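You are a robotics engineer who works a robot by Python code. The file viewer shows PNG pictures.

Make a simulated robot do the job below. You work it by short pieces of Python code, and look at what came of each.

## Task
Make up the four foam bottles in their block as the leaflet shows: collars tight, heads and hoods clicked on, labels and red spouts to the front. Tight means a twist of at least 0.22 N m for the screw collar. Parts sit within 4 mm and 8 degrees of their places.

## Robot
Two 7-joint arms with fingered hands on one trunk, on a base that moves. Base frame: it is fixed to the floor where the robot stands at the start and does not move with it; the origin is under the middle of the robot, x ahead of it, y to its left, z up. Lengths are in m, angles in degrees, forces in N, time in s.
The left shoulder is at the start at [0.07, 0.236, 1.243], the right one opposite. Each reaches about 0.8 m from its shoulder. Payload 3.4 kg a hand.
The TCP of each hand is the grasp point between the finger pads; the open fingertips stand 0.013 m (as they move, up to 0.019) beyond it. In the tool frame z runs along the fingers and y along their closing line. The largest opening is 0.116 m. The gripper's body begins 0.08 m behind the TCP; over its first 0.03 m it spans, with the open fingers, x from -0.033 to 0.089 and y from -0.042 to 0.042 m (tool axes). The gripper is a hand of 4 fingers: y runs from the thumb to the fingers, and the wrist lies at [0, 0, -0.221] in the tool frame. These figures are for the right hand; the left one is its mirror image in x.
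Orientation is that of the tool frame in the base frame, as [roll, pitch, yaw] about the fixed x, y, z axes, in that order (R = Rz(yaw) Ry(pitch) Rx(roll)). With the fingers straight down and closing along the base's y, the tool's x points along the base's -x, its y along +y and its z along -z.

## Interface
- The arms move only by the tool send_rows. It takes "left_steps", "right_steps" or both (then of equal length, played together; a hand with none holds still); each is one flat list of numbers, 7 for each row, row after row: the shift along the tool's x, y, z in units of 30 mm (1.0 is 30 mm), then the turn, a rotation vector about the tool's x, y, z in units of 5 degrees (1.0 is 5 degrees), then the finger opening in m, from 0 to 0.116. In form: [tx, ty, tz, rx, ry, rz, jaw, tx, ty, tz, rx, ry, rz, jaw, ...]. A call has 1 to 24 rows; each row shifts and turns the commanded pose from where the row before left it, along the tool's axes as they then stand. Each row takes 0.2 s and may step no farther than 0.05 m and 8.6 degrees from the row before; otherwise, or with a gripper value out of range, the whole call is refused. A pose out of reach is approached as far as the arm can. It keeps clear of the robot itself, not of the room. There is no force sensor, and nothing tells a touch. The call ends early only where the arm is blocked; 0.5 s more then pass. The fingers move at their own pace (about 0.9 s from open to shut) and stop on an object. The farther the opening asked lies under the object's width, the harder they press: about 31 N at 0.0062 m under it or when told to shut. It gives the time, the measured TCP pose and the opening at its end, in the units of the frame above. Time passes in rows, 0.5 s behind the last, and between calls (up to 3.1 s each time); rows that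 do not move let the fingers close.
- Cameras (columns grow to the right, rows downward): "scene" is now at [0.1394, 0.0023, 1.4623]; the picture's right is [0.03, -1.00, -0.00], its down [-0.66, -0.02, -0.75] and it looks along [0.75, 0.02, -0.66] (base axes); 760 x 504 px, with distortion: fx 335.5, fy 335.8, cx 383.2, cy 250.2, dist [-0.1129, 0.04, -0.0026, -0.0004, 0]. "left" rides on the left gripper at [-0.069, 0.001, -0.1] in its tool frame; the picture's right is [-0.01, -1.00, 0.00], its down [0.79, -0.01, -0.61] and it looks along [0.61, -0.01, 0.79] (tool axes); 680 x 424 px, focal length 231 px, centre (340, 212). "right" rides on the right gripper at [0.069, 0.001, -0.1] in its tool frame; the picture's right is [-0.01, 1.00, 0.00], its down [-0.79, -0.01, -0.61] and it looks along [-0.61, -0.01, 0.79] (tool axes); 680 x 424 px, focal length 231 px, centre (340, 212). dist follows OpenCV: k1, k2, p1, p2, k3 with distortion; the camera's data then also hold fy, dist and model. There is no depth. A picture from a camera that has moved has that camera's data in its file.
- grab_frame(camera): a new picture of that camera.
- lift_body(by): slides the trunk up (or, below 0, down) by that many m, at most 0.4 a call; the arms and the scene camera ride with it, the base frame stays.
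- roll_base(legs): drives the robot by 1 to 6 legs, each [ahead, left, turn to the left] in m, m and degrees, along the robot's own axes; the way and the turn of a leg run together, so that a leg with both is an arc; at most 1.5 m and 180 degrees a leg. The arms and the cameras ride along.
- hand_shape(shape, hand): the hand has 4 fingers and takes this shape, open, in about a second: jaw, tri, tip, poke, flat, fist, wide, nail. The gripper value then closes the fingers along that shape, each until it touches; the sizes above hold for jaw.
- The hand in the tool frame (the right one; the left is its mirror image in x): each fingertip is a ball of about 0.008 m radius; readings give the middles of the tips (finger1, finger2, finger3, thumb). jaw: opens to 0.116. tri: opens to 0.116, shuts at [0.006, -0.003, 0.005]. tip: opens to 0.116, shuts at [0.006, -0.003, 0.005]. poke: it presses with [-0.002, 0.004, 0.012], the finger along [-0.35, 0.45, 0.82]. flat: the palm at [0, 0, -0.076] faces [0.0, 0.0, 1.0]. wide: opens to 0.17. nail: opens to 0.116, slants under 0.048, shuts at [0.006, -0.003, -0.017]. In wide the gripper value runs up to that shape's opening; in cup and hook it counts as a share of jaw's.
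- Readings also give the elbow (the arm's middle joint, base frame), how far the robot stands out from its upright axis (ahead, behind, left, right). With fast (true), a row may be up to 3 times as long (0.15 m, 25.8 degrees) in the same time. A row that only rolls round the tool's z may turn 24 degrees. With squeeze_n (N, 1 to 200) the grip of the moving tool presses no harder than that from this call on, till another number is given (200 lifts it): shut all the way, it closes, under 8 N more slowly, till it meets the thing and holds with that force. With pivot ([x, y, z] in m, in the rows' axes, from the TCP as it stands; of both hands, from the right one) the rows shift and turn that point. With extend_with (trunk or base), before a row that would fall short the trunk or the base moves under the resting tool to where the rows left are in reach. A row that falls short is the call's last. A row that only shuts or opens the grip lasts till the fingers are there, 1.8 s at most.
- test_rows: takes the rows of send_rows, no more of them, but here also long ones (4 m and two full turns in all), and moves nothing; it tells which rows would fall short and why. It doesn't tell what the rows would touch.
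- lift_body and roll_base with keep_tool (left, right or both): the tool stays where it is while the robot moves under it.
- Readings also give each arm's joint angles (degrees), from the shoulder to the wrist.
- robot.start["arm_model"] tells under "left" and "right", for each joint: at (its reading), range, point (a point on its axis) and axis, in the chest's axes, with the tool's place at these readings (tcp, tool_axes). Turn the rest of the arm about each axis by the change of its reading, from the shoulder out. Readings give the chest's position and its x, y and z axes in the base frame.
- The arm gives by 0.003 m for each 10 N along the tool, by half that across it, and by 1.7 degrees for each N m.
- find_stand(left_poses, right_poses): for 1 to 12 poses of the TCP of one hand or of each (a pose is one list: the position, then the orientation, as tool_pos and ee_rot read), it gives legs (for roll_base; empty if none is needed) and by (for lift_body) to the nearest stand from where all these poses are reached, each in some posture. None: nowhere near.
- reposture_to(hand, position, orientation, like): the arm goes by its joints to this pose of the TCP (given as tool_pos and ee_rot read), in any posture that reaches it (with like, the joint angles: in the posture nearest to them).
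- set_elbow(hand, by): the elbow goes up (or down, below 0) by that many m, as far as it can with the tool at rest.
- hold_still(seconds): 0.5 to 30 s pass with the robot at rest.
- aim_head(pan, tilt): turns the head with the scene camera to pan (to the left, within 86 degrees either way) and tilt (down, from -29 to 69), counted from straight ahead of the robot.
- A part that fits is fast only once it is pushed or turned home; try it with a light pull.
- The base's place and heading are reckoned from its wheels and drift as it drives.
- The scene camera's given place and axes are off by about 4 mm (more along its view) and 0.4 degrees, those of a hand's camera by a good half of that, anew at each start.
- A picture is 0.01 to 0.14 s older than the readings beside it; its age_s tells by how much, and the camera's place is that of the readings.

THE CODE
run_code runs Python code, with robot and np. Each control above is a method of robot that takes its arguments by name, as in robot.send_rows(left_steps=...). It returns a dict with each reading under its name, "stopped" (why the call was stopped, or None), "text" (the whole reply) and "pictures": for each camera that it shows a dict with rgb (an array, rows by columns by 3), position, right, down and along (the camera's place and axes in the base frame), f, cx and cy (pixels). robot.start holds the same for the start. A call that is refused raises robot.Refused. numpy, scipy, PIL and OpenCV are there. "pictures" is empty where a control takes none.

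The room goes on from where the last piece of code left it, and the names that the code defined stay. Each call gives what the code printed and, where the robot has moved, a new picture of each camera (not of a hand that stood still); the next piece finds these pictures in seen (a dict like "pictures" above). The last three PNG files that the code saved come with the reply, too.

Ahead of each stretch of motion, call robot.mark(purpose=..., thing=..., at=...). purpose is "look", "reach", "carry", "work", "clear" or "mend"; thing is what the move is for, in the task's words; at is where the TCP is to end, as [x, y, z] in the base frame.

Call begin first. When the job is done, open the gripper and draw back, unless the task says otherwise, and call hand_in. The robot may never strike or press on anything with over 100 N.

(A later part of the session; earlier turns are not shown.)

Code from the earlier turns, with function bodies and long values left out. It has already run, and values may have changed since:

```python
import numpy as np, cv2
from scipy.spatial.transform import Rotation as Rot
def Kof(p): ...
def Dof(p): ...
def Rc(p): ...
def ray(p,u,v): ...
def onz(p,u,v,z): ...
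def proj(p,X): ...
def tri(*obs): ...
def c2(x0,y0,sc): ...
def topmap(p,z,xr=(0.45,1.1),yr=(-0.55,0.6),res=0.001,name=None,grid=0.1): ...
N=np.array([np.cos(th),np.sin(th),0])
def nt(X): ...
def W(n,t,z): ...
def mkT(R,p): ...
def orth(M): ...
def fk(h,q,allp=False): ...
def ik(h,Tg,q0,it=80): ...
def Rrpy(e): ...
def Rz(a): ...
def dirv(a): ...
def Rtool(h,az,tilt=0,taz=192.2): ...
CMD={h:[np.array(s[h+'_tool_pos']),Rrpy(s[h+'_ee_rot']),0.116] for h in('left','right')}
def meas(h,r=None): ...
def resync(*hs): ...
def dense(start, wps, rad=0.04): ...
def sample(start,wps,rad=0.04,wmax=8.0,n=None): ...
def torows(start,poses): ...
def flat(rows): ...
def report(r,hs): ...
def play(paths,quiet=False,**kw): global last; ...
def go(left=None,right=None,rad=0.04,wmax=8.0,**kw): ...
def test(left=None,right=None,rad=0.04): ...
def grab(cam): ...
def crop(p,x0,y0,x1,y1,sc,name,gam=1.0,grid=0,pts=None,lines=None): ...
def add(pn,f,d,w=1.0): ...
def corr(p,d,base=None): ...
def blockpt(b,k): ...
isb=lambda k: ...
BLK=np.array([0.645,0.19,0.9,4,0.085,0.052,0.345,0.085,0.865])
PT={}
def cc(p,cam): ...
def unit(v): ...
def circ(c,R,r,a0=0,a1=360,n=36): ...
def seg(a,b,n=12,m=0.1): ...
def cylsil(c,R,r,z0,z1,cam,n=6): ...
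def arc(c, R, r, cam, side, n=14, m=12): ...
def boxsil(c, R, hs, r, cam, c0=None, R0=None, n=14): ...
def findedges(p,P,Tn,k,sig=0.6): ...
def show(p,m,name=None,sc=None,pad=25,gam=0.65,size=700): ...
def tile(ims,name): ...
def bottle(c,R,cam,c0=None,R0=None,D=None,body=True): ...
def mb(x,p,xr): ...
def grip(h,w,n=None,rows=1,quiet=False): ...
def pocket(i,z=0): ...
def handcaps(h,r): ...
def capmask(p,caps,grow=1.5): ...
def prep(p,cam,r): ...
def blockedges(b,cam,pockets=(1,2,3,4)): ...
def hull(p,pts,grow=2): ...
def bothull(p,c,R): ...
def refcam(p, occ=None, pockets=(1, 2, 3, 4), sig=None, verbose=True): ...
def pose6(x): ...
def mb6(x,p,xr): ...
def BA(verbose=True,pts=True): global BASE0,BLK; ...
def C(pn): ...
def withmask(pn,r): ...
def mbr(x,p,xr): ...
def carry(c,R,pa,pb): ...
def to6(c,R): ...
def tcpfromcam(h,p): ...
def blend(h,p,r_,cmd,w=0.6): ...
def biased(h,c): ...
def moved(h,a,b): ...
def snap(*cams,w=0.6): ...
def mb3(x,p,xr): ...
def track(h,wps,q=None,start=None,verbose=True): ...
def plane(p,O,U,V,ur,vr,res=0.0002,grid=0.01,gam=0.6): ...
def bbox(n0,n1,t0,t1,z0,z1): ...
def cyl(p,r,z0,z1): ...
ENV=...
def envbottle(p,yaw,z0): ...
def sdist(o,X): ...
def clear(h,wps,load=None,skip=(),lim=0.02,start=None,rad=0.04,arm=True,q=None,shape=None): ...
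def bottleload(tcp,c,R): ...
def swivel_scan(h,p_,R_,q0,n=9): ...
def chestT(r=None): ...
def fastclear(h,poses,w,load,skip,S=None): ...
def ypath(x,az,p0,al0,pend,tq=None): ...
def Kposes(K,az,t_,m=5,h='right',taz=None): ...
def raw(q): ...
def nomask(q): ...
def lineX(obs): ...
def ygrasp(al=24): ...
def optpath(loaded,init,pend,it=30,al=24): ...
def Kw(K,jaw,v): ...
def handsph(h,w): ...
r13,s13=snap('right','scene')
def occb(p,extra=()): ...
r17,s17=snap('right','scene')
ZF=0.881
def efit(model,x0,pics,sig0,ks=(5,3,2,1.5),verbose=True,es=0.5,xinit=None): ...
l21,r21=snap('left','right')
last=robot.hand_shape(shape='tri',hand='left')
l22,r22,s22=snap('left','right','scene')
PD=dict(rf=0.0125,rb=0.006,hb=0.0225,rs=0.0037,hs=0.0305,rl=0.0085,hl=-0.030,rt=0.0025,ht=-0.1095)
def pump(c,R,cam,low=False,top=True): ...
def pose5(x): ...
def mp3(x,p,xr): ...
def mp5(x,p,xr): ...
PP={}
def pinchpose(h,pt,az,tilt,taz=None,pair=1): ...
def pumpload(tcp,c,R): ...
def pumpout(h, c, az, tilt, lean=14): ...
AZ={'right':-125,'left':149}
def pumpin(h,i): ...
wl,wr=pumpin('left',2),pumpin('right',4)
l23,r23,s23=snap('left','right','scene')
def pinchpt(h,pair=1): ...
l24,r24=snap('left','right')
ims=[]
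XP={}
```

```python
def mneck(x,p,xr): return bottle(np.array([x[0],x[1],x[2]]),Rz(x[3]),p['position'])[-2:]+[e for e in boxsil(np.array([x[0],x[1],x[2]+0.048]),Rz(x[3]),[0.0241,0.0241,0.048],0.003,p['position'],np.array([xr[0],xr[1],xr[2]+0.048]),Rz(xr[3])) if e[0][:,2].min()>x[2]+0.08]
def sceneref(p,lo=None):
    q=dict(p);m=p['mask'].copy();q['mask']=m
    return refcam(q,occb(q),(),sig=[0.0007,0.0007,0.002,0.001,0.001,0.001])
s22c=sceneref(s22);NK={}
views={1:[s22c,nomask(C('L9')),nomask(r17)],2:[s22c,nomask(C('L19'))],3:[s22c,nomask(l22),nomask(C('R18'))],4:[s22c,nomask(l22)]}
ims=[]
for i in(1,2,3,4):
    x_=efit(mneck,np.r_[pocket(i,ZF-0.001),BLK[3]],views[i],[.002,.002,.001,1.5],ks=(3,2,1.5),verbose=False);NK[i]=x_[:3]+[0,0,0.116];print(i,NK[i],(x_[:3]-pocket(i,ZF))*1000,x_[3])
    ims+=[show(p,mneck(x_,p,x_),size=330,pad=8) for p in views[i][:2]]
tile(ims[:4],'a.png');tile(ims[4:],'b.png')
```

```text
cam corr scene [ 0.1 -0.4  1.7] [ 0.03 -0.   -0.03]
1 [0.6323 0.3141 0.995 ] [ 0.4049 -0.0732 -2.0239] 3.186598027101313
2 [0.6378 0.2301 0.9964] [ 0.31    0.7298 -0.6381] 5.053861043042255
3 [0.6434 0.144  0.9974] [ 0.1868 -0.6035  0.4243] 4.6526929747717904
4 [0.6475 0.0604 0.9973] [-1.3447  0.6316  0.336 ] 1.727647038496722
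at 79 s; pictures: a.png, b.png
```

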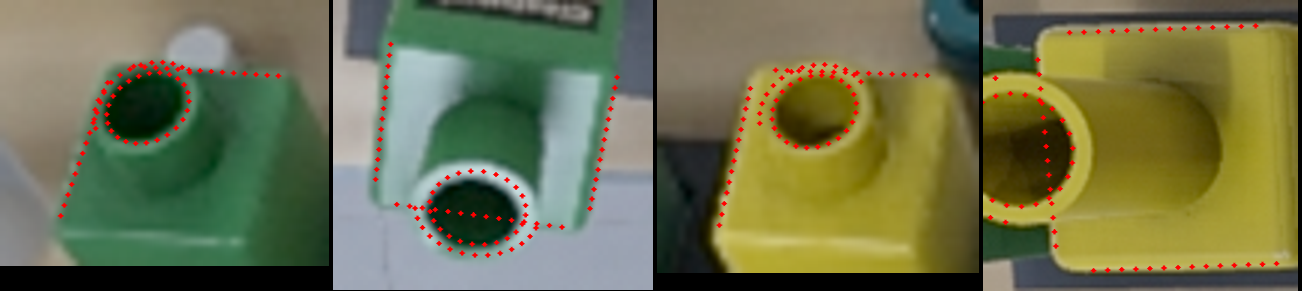

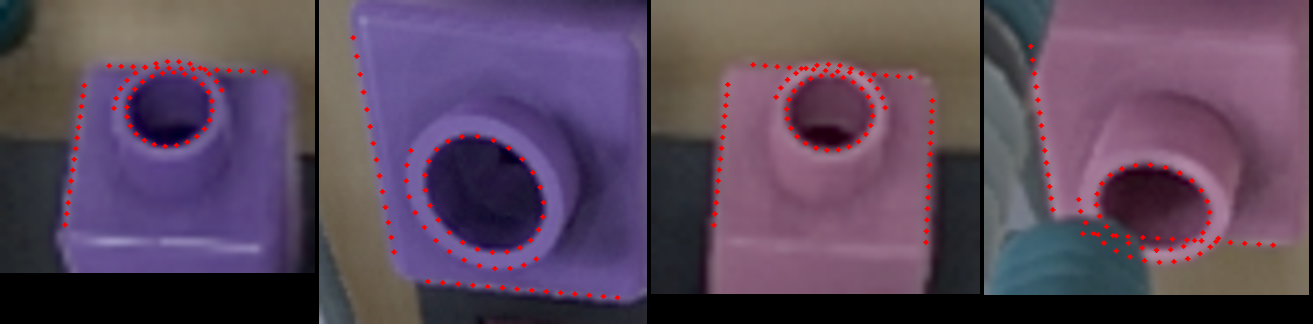

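```python
for i in NK: NK[i][2]=0.9965
def pumpcarry(h,i,k):
    c=XP[h].copy();g=(CMD[h][0],CMD[h][1]);hole=c-[0,0,0.005];out=[]
    for d,b in((0.042,0),(0.08,9),(0.126,13)):
        Q=Rot.from_rotvec(np.cross([0,0,1.],-N)*np.radians(b)).as_matrix()
        out.append((hole+Q@(g[0]+[0,0,d]-hole),Q@g[1],0,0.022))
    pe,Re=moved(h,(c,np.eye(3)),(NK[k]+[0,0,0.1095+0.008],np.eye(3)))
    mid=(out[-1][0]*0.55+pe*0.45);mid[2]=pe[2]+0.02
    out+=[(mid,Rot.from_matrix([out[-1][1],Re]).mean().as_matrix(),0),(pe+[0,0,0.012],Re,0),(pe,Re,0,0.012)]
    clear(h,out,pumpload(g,c,np.eye(3)),skip=['pump%d'%i,'rack','table'],rad=0.012)
    return out
wl,wr=pumpcarry('left',2,2),pumpcarry('right',4,4)
test(left=wl,right=wr,rad=0.012)
```

```text
left clear: yellow/load 8@39, ledge/palm 16@5, ledge/finger 18@13
   ik err 0.0001 q end [ 76.  47. -55. 127. -96.  95. 122.] q4 min 77 q6 max 96 |q7| max 126
right clear: pink/load 8@39, ledge/palm 16@5, ledge/finger 18@13
   ik err 0.0001 q end [ 96.  44. -75. 129. -91.  84. 133.] q4 min 101 q6 max 85 |q7| max 133
left every row is in reach
left fingertips at the last pose, as now bent (base frame): [[0.63, 0.22, 1.128], [0.663, 0.208, 1.144], [0.67, 0.22, 1.144], [0.643, 0.242, 1.128]]
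right every row is in reach
right fingertips at the last pose, as now bent (base frame): [[0.636, 0.067, 1.128], [0.662, 0.092, 1.143], [0.674, 0.084, 1.143], [0.659, 0.052, 1.127]]
at 79 s; pictures: scene
```

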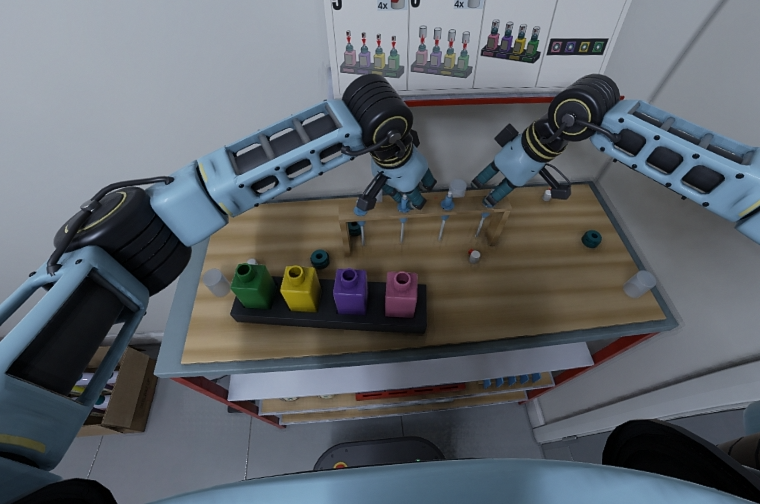

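```python
robot.mark(purpose="carry",thing="pumps",at=list(wr[-1][0]))
inP={'left':((XP['left'],np.eye(3)),l24),'right':((XP['right'],np.eye(3)),r24)}
go(left=wl,right=wr,rad=0.012,wmax=6)
l25,r25,s25=snap('left','right','scene')
```

```text
left pos [0.6505 0.2232 1.1411] nt [0.683  0.0807 1.1411] err mm [0.9 0.1 0.3] rot err [-0.08  0.05  0.16] open 0.0045 q [75.9, 46.8, -54.9, 127.4, -96.6, 95.5, 122.5] elbow nt [0.5358 0.4042 1.21  ]
right pos [0.6562 0.0731 1.1399] nt [ 0.6568 -0.0672  1.1399] err mm [-0.4  1.4  0.4] rot err [0.1  0.15 0.18] open 0.0062 q [94.3, 44.5, -73.6, 129.6, -91.6, 85.2, 133.2] elbow nt [ 0.5475 -0.4232  1.2692]
t 81.8 stopped None chest [0.2634, 0.0413, 1.2443]
at 82 s; pictures: scene, right, left
```

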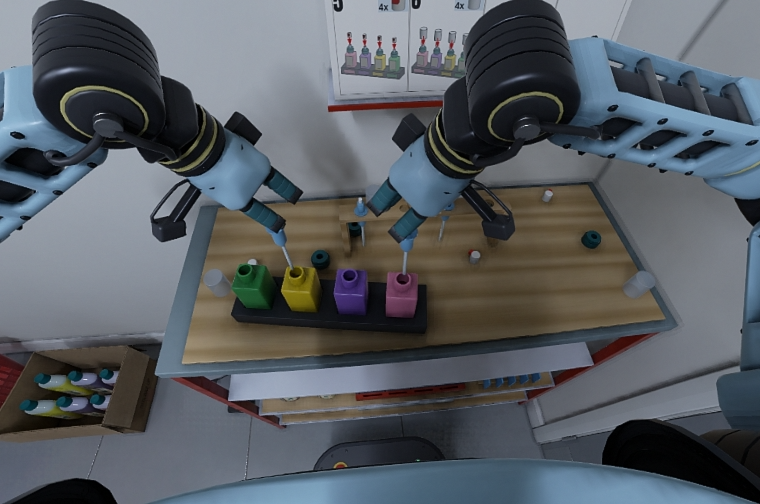

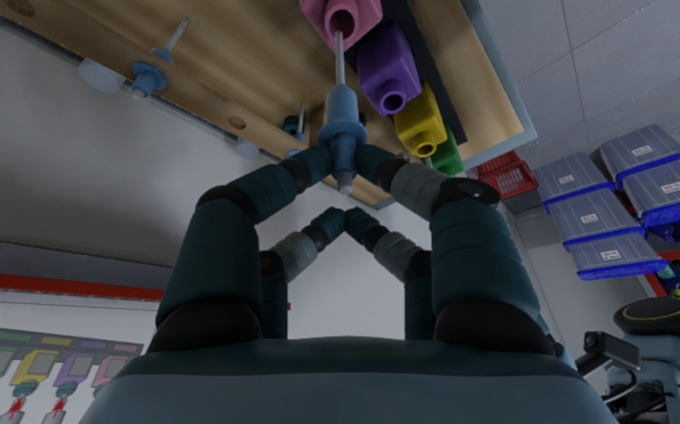

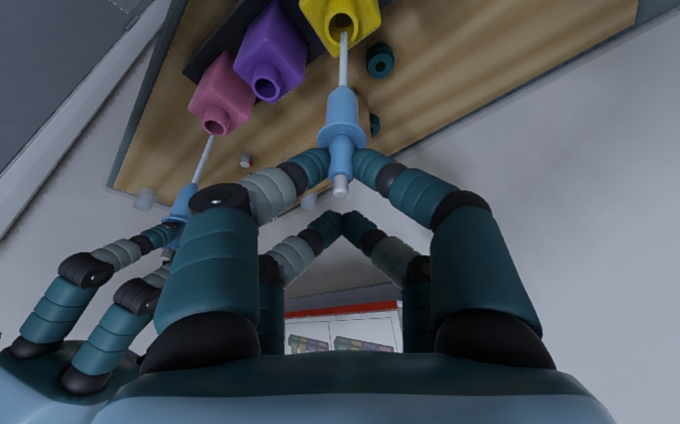

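```python
PD['rt']=0.002
def to5(c,R): return to6(c,R)[:5]
def mp5(x,p,xr):
    c,R=pose5(x);cam=p['position']
    m=pump(c,R,cam,True,p['cam']!='scene')+[arc(c+R[:,2]*PD['ht'],R,PD['rt'],cam,1,4,30)]
    return m
def pumpcheck(h,k,q,sq,x0):
    mk=dict(q);mk['mask']=capmask(q,[c for j,c in enumerate(handcaps(h,last)[:8])],-6)
    x_=efit(mp5,x0,[mk,sq],[.0015,.0015,.0015,2,2],ks=(4,3,2,1.5),verbose=False);c,R=pose5(x_)
    nk=efit(mneck,np.r_[NK[k]-[0,0,0.116],BLK[3]],[nomask(q),sq],[.002,.002,.0005,2],ks=(4,3,2,1.5),verbose=False);n_=nk[:3]+[0,0,0.116]
    print(h,'pump',x_,'tube end - neck mm',(c+R[:,2]*PD['ht']-n_)*1000,'flange - neck',(c-n_)*1000,'neck-NK',(n_-NK[k])*1000)
    return x_,n_,[show(p,mp5(x_,p,x_)+mneck(nk,p,nk)[:1],size=750,pad=8) for p in(q,sq)]
s25c=sceneref(s25);s25c['mask']=capmask(s25c,handcaps('left',last)+handcaps('right',last),0)
ims=[];RES={}
for h,k,q in(('left',2,l25),('right',4,r25)):
    x_,n_,im=pumpcheck(h,k,q,s25c,to5(*carry(*inP[h][0],inP[h][1],q)));RES[h]=(x_,n_);ims+=im
tile(ims,'a.png')
```

```text
cam corr scene [ 0.1 -0.4  1.9] [ 0.03 -0.   -0.04]
left pump [0.6362 0.2305 1.1156 1.089  0.3369] tube end - neck mm [-1.4107  2.9435  8.2943] flange - neck [ -0.7668   0.8623 117.7726] neck-NK [-0.8919 -0.4576  1.2969]
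right pump [ 0.6473  0.0598  1.1157  0.2631 -1.1961] tube end - neck mm [ 1.7621 -0.2238  9.2974] flange - neck [ -0.5236  -0.7265 118.7724] neck-NK [0.3886 0.1174 0.4621]
at 82 s; pictures: a.png
```

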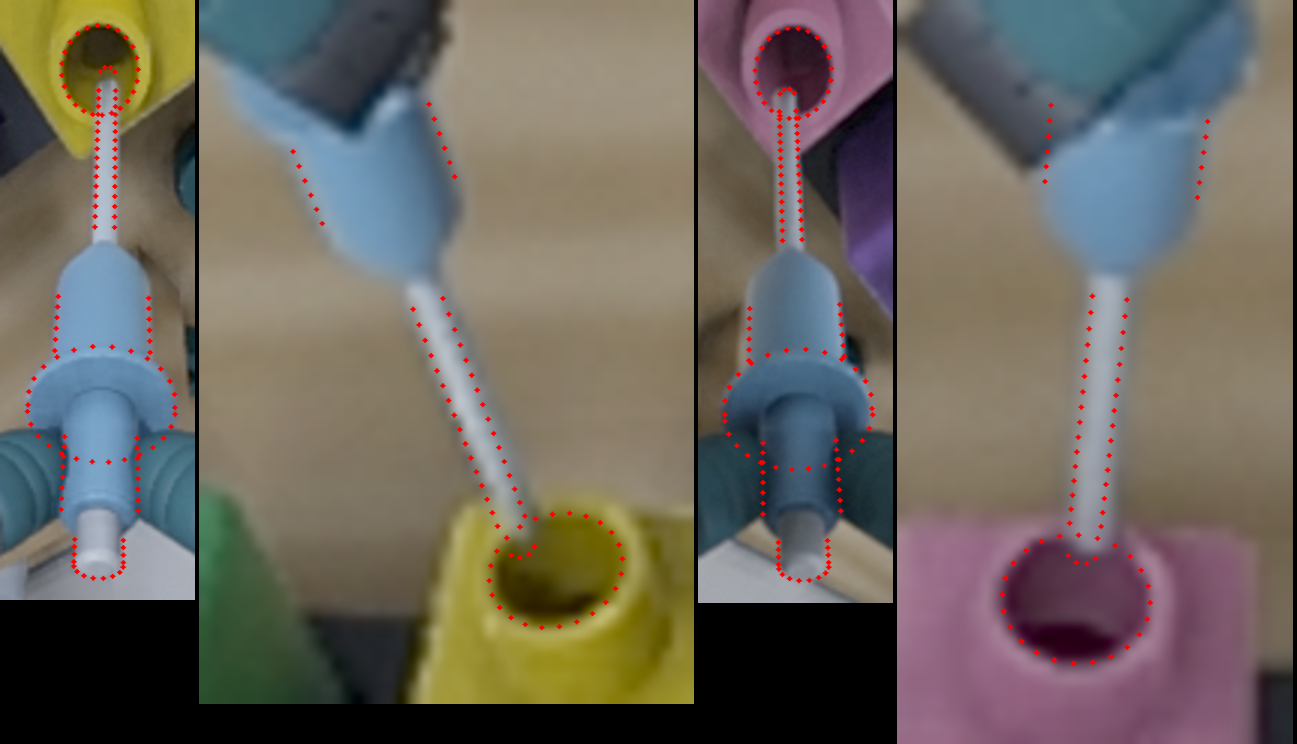

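```python
def pumpdown(h):
    x_,n_=RES[h];x2=x_.copy();x2[3:]*=0.6
    pa,Ra=moved(h,pose5(x2),(n_+[0,0,0.0022],np.eye(3)))
    return [(pa+[0,0,0.095],Ra,0,0.015),(pa+[0,0,0.045],Ra,0,0.025),(pa,Ra,0,0.012)]
wl,wr=pumpdown('left'),pumpdown('right')
robot.mark(purpose="carry",thing="pumps",at=list(wr[-1][0]))
go(left=wl,right=wr,rad=0.002)
l26,r26,s26=snap('left','right','scene')
tile([crop(q,270,60,420,260,4,None,0.55) for q in(l26,r26)],'a.png')
```

```text
left pos [0.6507 0.2229 1.0251] nt [0.6831 0.0804 1.0251] err mm [ 0.5  0.4 -0.2] rot err [0.13 0.4  0.35] open 0.0045 q [61.5, 51.5, -63.8, 130.9, -113.2, 82.4, 120.5] elbow nt [0.5084 0.4221 1.1622]
right pos [0.6588 0.0736 1.0227] nt [ 0.6595 -0.0673  1.0227] err mm [ 1.4  1.1 -0.1] rot err [ 0.28 -0.02  0.28] open 0.0062 q [82.7, 46.7, -86.2, 132.7, -110.9, 74.7, 134.9] elbow nt [ 0.5405 -0.4265  1.2168]
t 84.8 stopped None chest [0.264, 0.042, 1.2414]
at 85 s; pictures: scene, right, left, a.png
```

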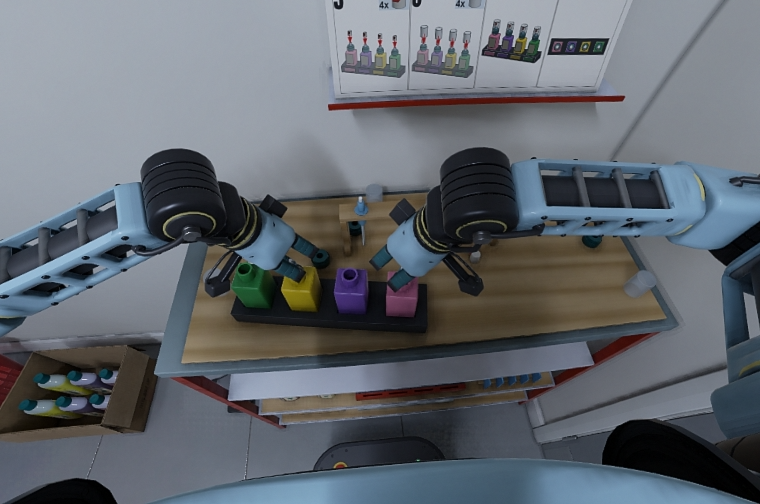

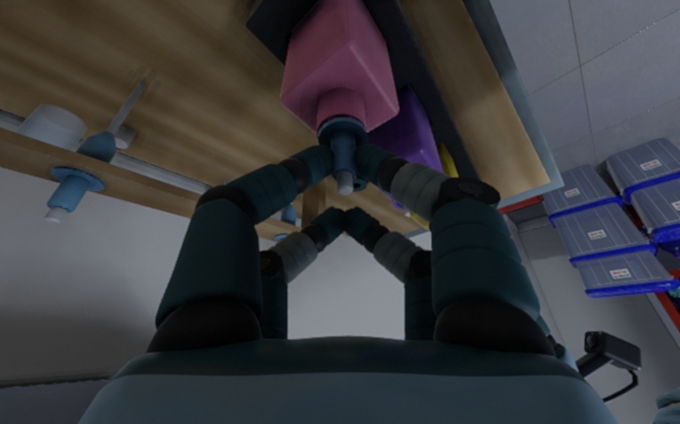

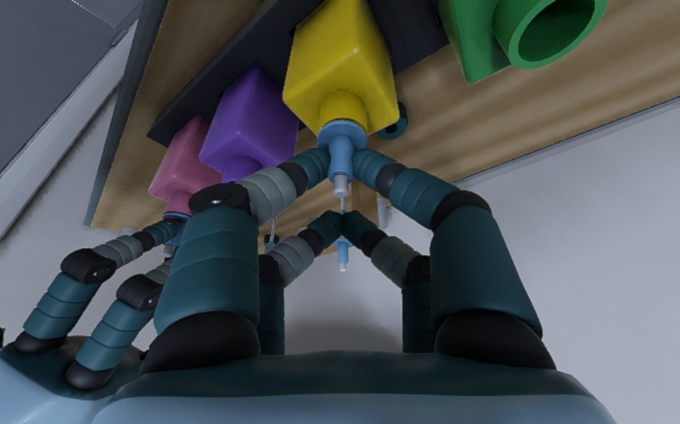

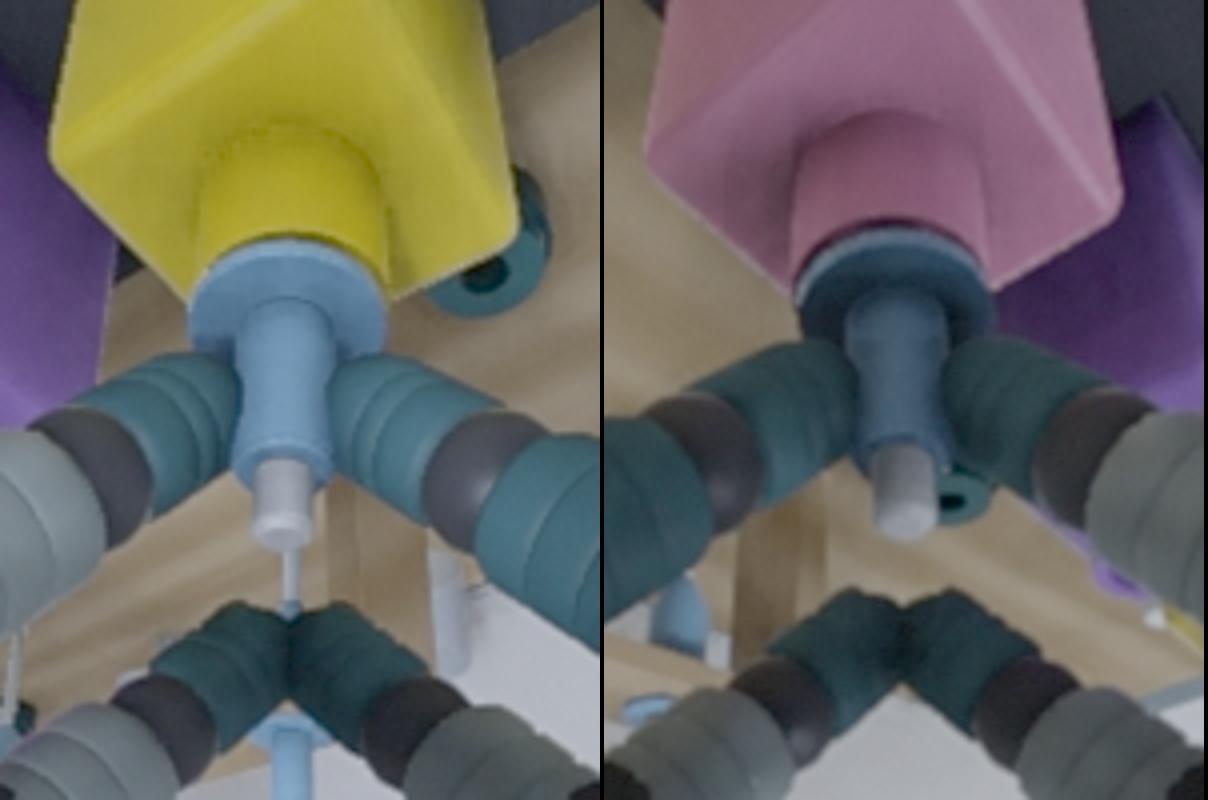

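```python
def envpump(c): return[cyl(c,0.0125,c[2]-0.002,c[2]),cyl(c,0.006,c[2],c[2]+0.0225),cyl(c,0.004,c[2],c[2]+0.031)]
del ENV['pump2'],ENV['pump4']
for k in(2,4): ENV['P%d'%k]=envpump(NK[k]+[0,0,0.0015])
def off(h,d=0.04,w=0.03): return[(CMD[h][0]-CMD[h][1][:,2]*d,CMD[h][1],w,0.025)]
wl,wr=off('left')+pumpin('left',1),off('right')+pumpin('right',3)
clear('left',wl,skip=['pump1'],lim=0.015,rad=0.015,start=[*CMD['left'][:2],0.03]);clear('right',wr,skip=['pump3'],lim=0.015,rad=0.015,start=[*CMD['right'][:2],0.03])
robot.mark(purpose="clear",thing="pumps",at=list(CMD['right'][0]))
grip(['left','right'],0.03,quiet=True)
robot.mark(purpose="reach",thing="pumps",at=list(wr[-1][0]))
go(left=wl,right=wr,rad=0.015)
l27,r27,s27=snap('left','right','scene')
ims=[]
for h,i,q in(('left',1,l27),('right',3,r27)):
    x_=efit(mp3,PP[i],[nomask(q)],[.002,.002,.0007],ks=(6,4,3,2,1.5));XP[h]=x_;print(h,'pump - pinch, tool axes mm',(x_+[0,0,0.0135]-pinchpt(h))@CMD[h][1]*1000)
```

```text
left clear: rack/tip 6@39, P2/tip 9@0, yellow/tip 13@0
   ik err 0.0002 q end [  71.   19.  -70.   89. -117.   80.  111.] q4 min 89 q6 max 87 |q7| max 120
right clear: rack/tip 6@39, P4/tip 8@0, pink/tip 11@0, P4/finger 14@0
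   ik err 0.0001 q end [ 81.  51. -83. 102. -99.  67.  98.] q4 min 102 q6 max 77 |q7| max 134
left tips [[-0.0183, 0.0234, 0.005], [0.0188, 0.0212, 0.0036], [0.0189, -0.0228, 0.0053], [-0.0195, -0.0234, 0.0046]]
right tips [[0.0192, 0.0246, 0.0049], [-0.0191, 0.0229, 0.0039], [-0.019, -0.0233, 0.0033], [0.0194, -0.0234, 0.0039]]
left pos [0.797  0.1413 1.0176] nt [ 0.8089 -0.0303  1.0176] err mm [1.2 1.8 0.6] rot err [0.05 0.09 0.2 ] open 0.0276 q [71.0, 19.8, -70.4, 89.9, -117.3, 79.9, 111.8] elbow nt [0.5895 0.2904 1.164 ]
right pos [0.8245 0.004  1.0163] nt [ 0.8067 -0.1703  1.0163] err mm [-0.4 -0.1 -0.7] rot err [0.08 0.28 0.22] open 0.0274 q [81.0, 51.7, -82.8, 102.6, -98.6, 67.5, 98.2] elbow nt [ 0.5257 -0.4446  1.2151]
t 89.9 stopped None chest [0.2643, 0.0413, 1.2428]
fit [0.7838 0.1471 0.9909] 
 sd [0.0003 0.0002 0.0003] n 59 med res px 0.38
left pump - pinch, tool axes mm [ 0.8664 -0.2587  1.2107]
fit [ 0.8163 -0.0079  0.9916] 
 sd [0.0002 0.0002 0.0003] n 57 med res px 0.27
right pump - pinch, tool axes mm [-0.6131  0.1896  0.4274]
at 90 s; pictures: scene, right, left
```

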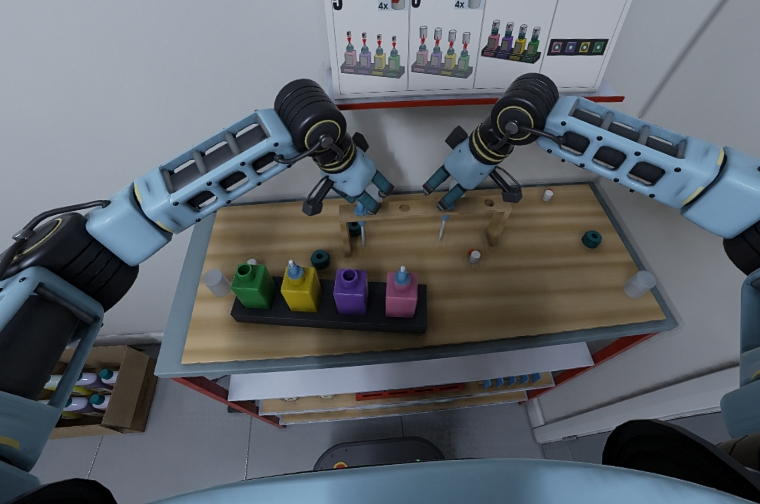

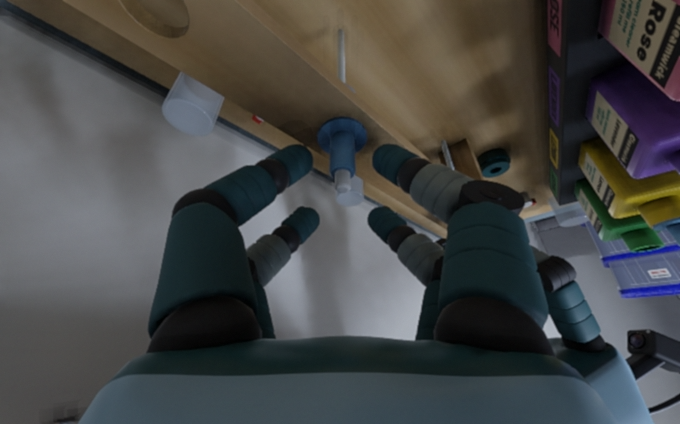

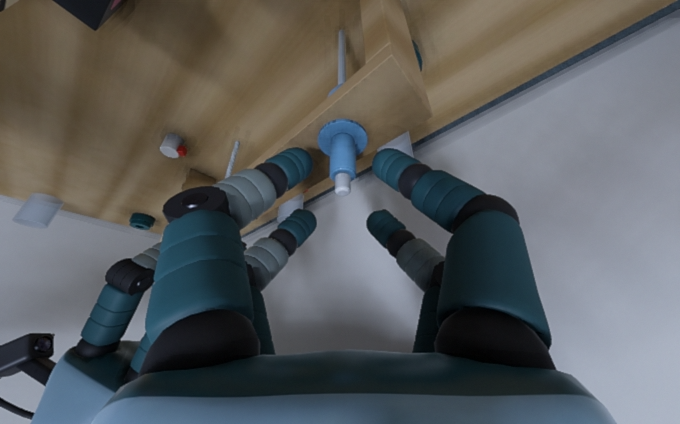

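```python
robot.mark(purpose="reach",thing="pumps",at=list(CMD['right'][0]))
grip(['left','right'],0.0,12,quiet=True)
l28,r28=snap('left','right')
inP={'left':((XP['left'],np.eye(3)),l28),'right':((XP['right'],np.eye(3)),r28)}
wl,wr=pumpcarry('left',1,1),pumpcarry('right',3,3)
test(left=wl,right=wr,rad=0.012)
```

```text
left tips [[-0.0188, 0.0114, 0.0051], [0.0189, 0.0031, 0.004], [0.0185, -0.0064, 0.0044], [-0.0188, -0.0122, 0.0037]]
right tips [[0.0194, 0.0128, 0.0049], [-0.0193, 0.0058, 0.0039], [-0.019, -0.0052, 0.0032], [0.019, -0.0105, 0.0037]]
left clear: green/load 9@39, ledge/palm 16@5, ledge/finger 17@13
   ik err 0.0001 q end [ 69.  62. -47. 126. -90.  92. 107.] q4 min 89 q6 max 95 |q7| max 121
right clear: purple/load 9@39, ledge/palm 16@5, ledge/finger 18@13
   ik err 0.0001 q end [ 97.  26. -78. 116. -95.  85. 139.] q4 min 102 q6 max 85 |q7| max 139
left every row is in reach
left fingertips at the last pose, as now bent (base frame): [[0.625, 0.305, 1.128], [0.659, 0.294, 1.144], [0.664, 0.302, 1.144], [0.637, 0.325, 1.128]]
right every row is in reach
right fingertips at the last pose, as now bent (base frame): [[0.634, 0.151, 1.127], [0.658, 0.175, 1.144], [0.667, 0.169, 1.144], [0.652, 0.137, 1.128]]
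at 92 s; pictures: scene, right, left
```

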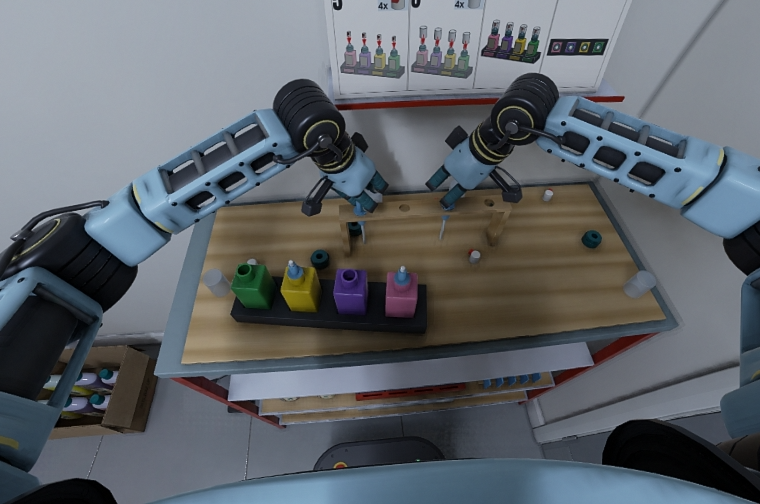

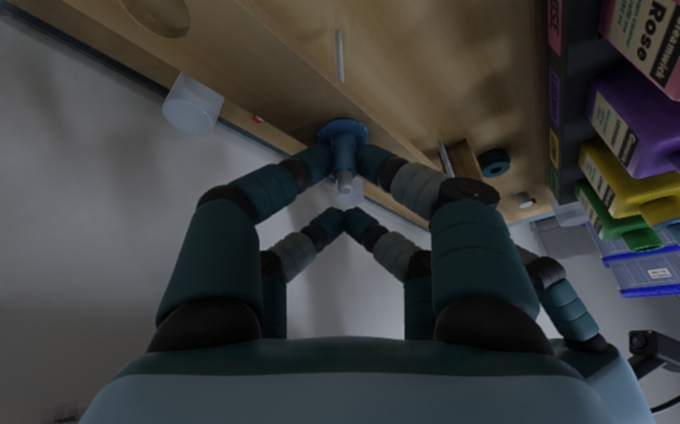

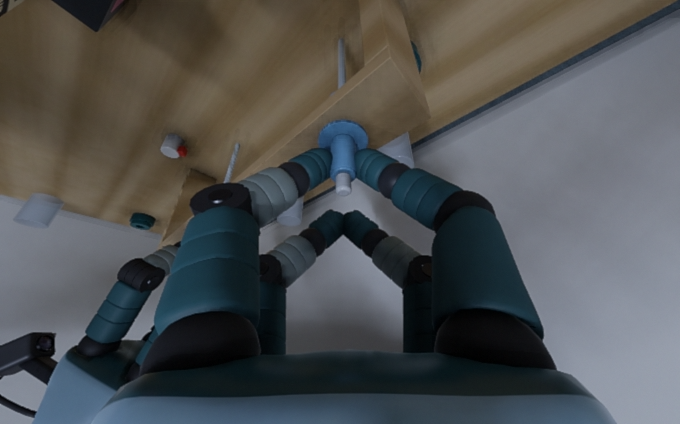

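```python
robot.mark(purpose="carry",thing="pumps",at=list(wr[-1][0]))
go(left=wl,right=wr,rad=0.012,wmax=6)
l29,r29,s29=snap('left','right','scene')
s29c=sceneref(s29);s29c['mask']=capmask(s29c,handcaps('left',last)+handcaps('right',last),0)
def pumpcheck(h,k,q,sq,x0):
    mk=dict(q);mk['mask']=capmask(q,handcaps(h,last)[:8],-6)
    x_=efit(mp5,x0,[mk,sq],[.0015,.0015,.0015,4,4],ks=(8,6,4,3,2,1.5),verbose=False);c,R=pose5(x_)
    nk=efit(mneck,np.r_[NK[k]-[0,0,0.116],BLK[3]],[nomask(q),sq],[.002,.002,.0005,2],ks=(4,3,2,1.5),verbose=False);n_=nk[:3]+[0,0,0.116]
    print(h,'pump',x_,'tube end - neck mm',(c+R[:,2]*PD['ht']-n_)*1000,'flange - neck',(c-n_)*1000,'neck-NK',(n_-NK[k])*1000)
    return x_,n_,[show(p,mp5(x_,p,x_)+mneck(nk,p,nk)[:1],size=750,pad=8) for p in(q,sq)]
ims=[]
for h,k,q in(('left',1,l29),('right',3,r29)):
    x_,n_,im=pumpcheck(h,k,q,s29c,to5(*carry(*inP[h][0],inP[h][1],q)));RES[h]=(x_,n_);ims+=im
tile(ims,'a.png')
```

```text
left pos [0.6447 0.3064 1.1396] nt [0.6949 0.1632 1.1396] err mm [ 0.3 -0.2 -0.5] rot err [-0.03  0.13  0.06] open 0.0057 q [69.1, 62.1, -47.0, 127.2, -90.8, 92.4, 107.9] elbow nt [0.4781 0.4529 1.2098]
right pos [0.6517 0.1574 1.1379] nt [0.6702 0.0161 1.1379] err mm [-0.3  1.4 -1.6] rot err [-0.06  0.26 -0.12] open 0.0059 q [97.9, 26.3, -79.0, 117.2, -95.1, 83.9, 139.5] elbow nt [ 0.5884 -0.3444  1.2844]
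t 95.9 stopped None chest [0.2638, 0.0425, 1.2448]
cam corr scene [ 0.  -0.4  1.9] [ 0.03 -0.   -0.04]
left pump [0.6301 0.3149 1.1148 0.9443 0.0438] tube end - neck mm [-1.5596  2.1603  9.1118] flange - neck [ -1.4759   0.3558 118.5969] neck-NK [-0.7157  0.3947 -0.3239]
right pump [ 0.6426  0.1436  1.1151 -0.1877 -1.1346] tube end - neck mm [ 0.8898 -1.5326  8.8485] flange - neck [ -1.2785  -1.1739 118.3265] neck-NK [0.4825 0.8309 0.271 ]
at 96 s; pictures: scene, right, left, a.png
```

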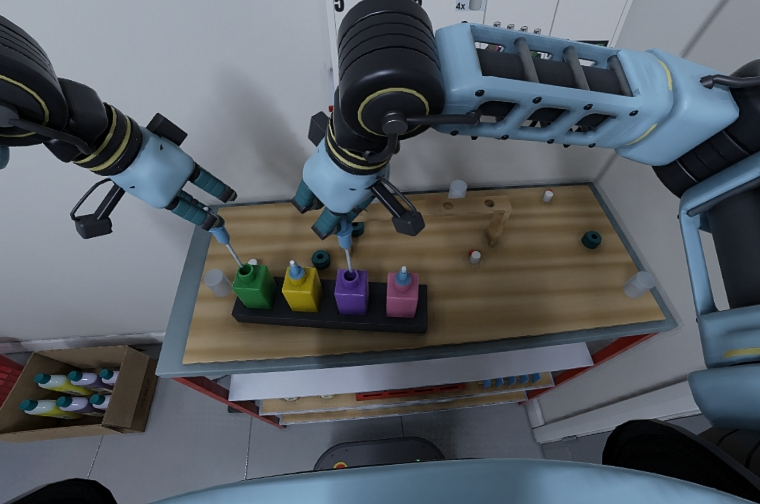

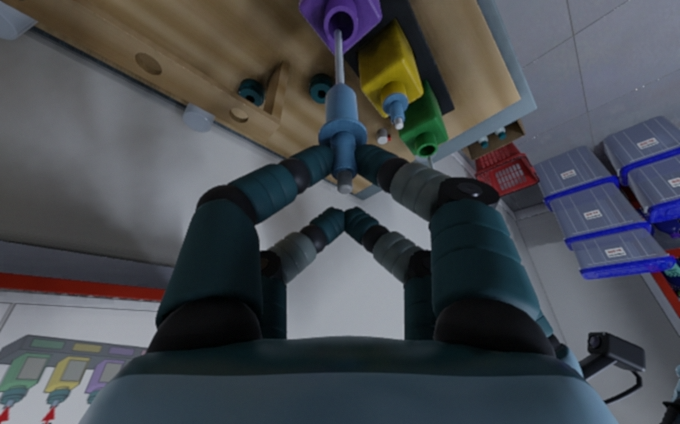

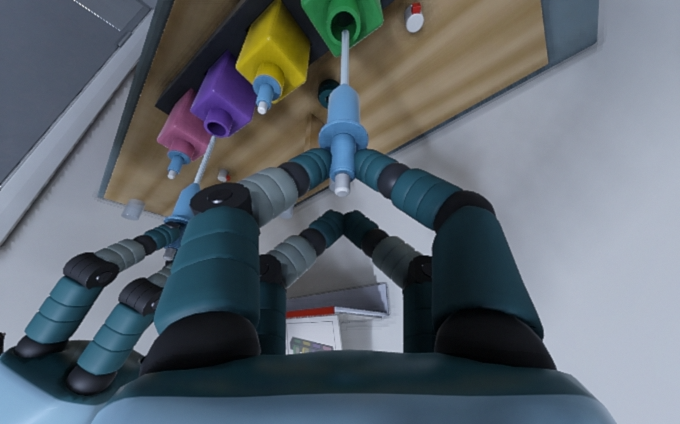

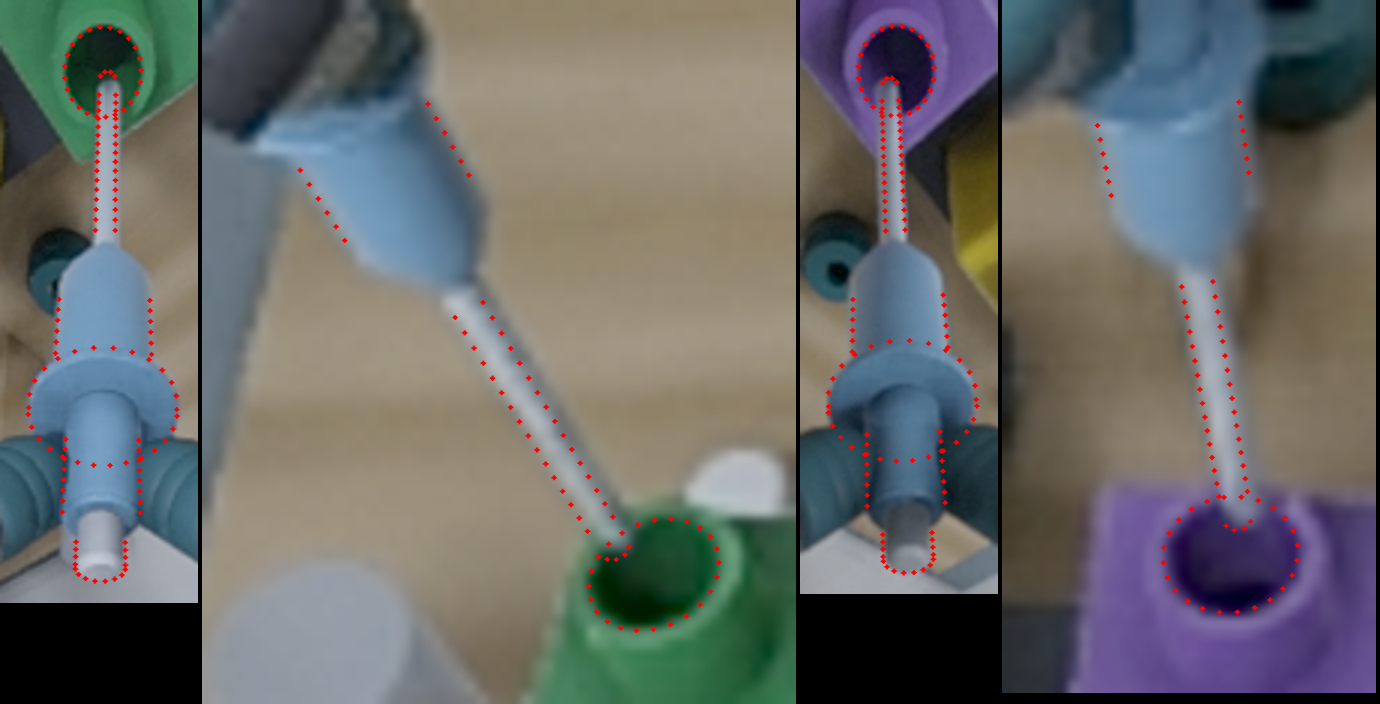

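```python
def pumpdown(h):
    x_,n_=RES[h];x2=x_.copy();x2[3:]*=0.6
    pa,Ra=moved(h,pose5(x2),(np.r_[n_[:2],0.9965+0.0022],np.eye(3)))
    return [(pa+[0,0,0.095],Ra,0,0.015),(pa+[0,0,0.045],Ra,0,0.025),(pa,Ra,0,0.012)]
wl,wr=pumpdown('left'),pumpdown('right')
clear('left',wl,lim=0.015);clear('right',wr,lim=0.015)
robot.mark(purpose="carry",thing="pumps",at=list(wr[-1][0]))
go(left=wl,right=wr,rad=0.002)
l30,r30,s30=snap('left','right','scene')
```

```text
left clear: green/tip 8@39
   ik err 0.0001 q end [  54.   67.  -55.  130. -105.   75.  105.] q4 min 127 q6 max 92 |q7| max 107
right clear: purple/tip 7@39
   ik err 0.0000 q end [  87.   28.  -91.  119. -111.   74.  142.] q4 min 117 q6 max 84 |q7| max 142
left pos [0.6453 0.3066 1.0232] nt [0.6955 0.1633 1.0232] err mm [-0.5  0.1 -0.9] rot err [-0.06  0.05  0.05] open 0.0057 q [53.3, 67.2, -54.4, 130.4, -105.4, 75.8, 105.2] elbow nt [0.4436 0.4659 1.183 ]
right pos [0.6535 0.1576 1.0217] nt [0.672  0.0159 1.0217] err mm [-0.1  0.5 -1.3] rot err [-0.42  0.1  -0.1 ] open 0.0059 q [86.5, 27.5, -90.2, 119.7, -111.8, 74.7, 142.2] elbow nt [ 0.5889 -0.3507  1.2317]
t 98.1 stopped None chest [0.2637, 0.0426, 1.2448]
at 98 s; pictures: scene, right, left
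```

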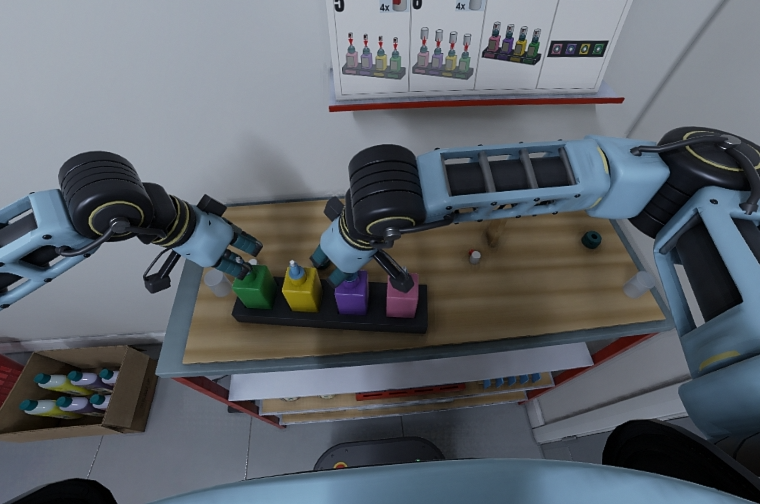

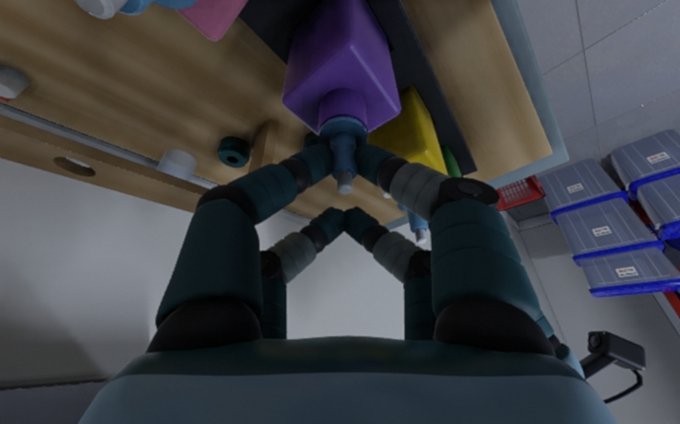

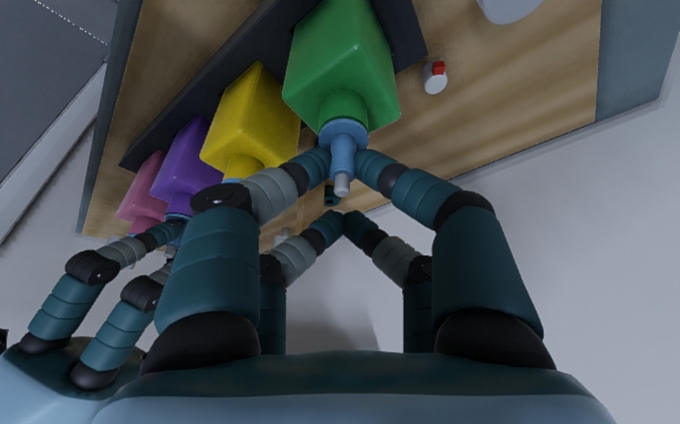

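```python
ZT=0.8735
def side(p,c,ur=0.025,z0=None,z1=None,res=0.0001,grid=0.005):
    d_=unit((p['position']-c)*[1,1,0]);return plane(p,np.array([c[0],c[1],z0]),np.cross([0,0,1],d_),np.array([0,0,-1.]),(-ur,ur),(-z1,0.02),res,grid)
tile([crop(r23,150,5,235,95,8,None,0.5),crop(r13,565,115,660,195,8,None,0.5)],'a.png')
tile([crop(l21,105,40,185,115,8,None,0.5),crop(r17,315,5,385,85,8,None,0.5)],'b.png')
CD=dict(R1=0.0158,h1=0.012,R2=0.014,h2=0.018,ri=0.0055)
def collar(c,R,cam,D=None,bottom=True):
    D=D or CD;z=R[:,2];m=[circ(c+z*D['h2'],R,D['ri'],n=14),circ(c+z*D['h2'],R,D['R2'],n=28)]+cylsil(c,R,D['R1'],0.001,D['h1'],cam,5)
    if bottom: m+=[arc(c,R,D['R1'],cam,1,12,10)]
    return m
def mcd(x,p,xr): return collar(np.array([x[0],x[1],x[2]]),np.eye(3),p['position'],dict(R1=x[3],h1=0.011,R2=x[4],h2=x[5],ri=x[6]))
vs=[nomask(q) for q in(r23,r13,r22,C('R9'),C('R3'),C('R12'))]
x_=efit(mcd,[PT['colC'][0],PT['colC'][1],ZT,0.0158,0.014,0.018,0.0055],vs,[.002,.002,.001,.001,.001,.002,.001],ks=(4,3,2,1.5))
tile([show(p,mcd(x_,p,x_),size=400,pad=8) for p in vs[:4]],'c.png')
vs=[nomask(q) for q in(l21,r17,C('L19'),C('L4'),l25,C('L9'))]
x_=efit(mcd,[PT['colA'][0],PT['colA'][1],ZT,0.0158,0.014,0.018,0.0055],vs,[.002,.002,.001,.001,.001,.002,.001],ks=(4,3,2,1.5))
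```

```text
Traceback (most recent call last):
  File "code85", line 13, in <module>
    vs=[nomask(q) for q in(r23,r13,r22,C('R9'),C('R3'),C('R12'))]
        ~~~~~~^^^
  File "code46", line 2, in nomask
    def nomask(q): o=dict(q);o['mask']=q['mask']&False;return o
                                       ~^^^^^^^^
KeyError: 'mask'
at 98 s; pictures: a.png, b.png
```

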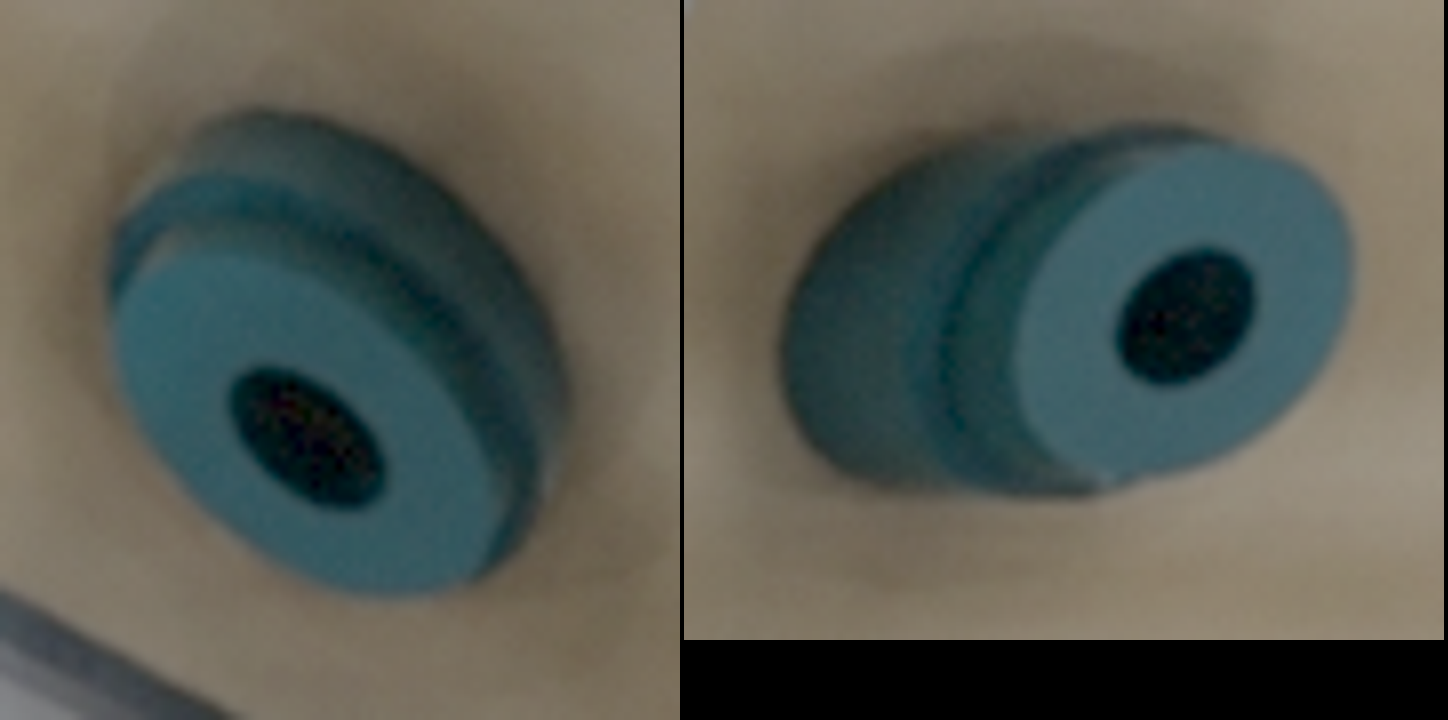

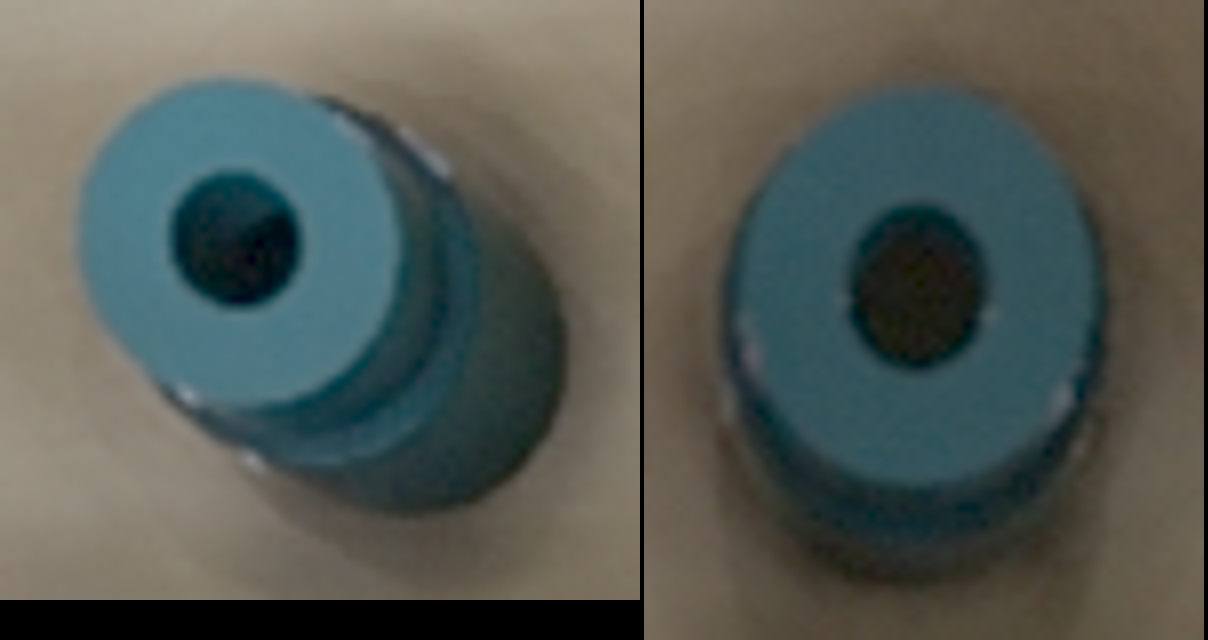

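```python
def nomask(q): o=dict(q);o['mask']=np.zeros(q['rgb'].shape[:2],bool);return o
def mcd(x,p,xr):
    D=dict(R1=x[3],h1=x[7]-x[2],R2=x[4],h2=x[5]-x[2],ri=x[6]);c=np.array([x[0],x[1],x[2]])
    return collar(c,np.eye(3),p['position'],D)+[arc(c+[0,0,D['h1']],np.eye(3),D['R1'],p['position'],1,12,10)]
for nm,vs in(('colC',(r23,r13,r22,C('R9'),C('R3'),C('R12'))),('colA',(l21,r17,C('L19'),C('L4'),l25,C('L9')))):
    vs=[nomask(q) for q in vs]
    x_=efit(mcd,[PT[nm][0],PT[nm][1],0.866,0.017,0.015,0.891,0.0062,0.883],vs,[.002,.002,.004,.002,.002,.001,.001,.003],ks=(6,4,3,2,1.5))
    tile([show(p,mcd(x_,p,x_),size=400,pad=8) for p in vs[:4]],nm+'.png')
```

```text
fit [ 0.9383 -0.1432  0.8703  0.0185  0.0161  0.8907  0.0065  0.8838] 
 sd [0.0001 0.     0.0002 0.0001 0.0001 0.0001 0.0001 0.0002] n 395 med res px 0.38
fit [0.739  0.2312 0.867  0.0175 0.016  0.8908 0.0065 0.8935] 
 sd [0.0001 0.0001 0.0003 0.0001 0.0001 0.0001 0.0001 0.0003] n 407 med res px 0.49
at 98 s; pictures: colC.png, colA.png
```

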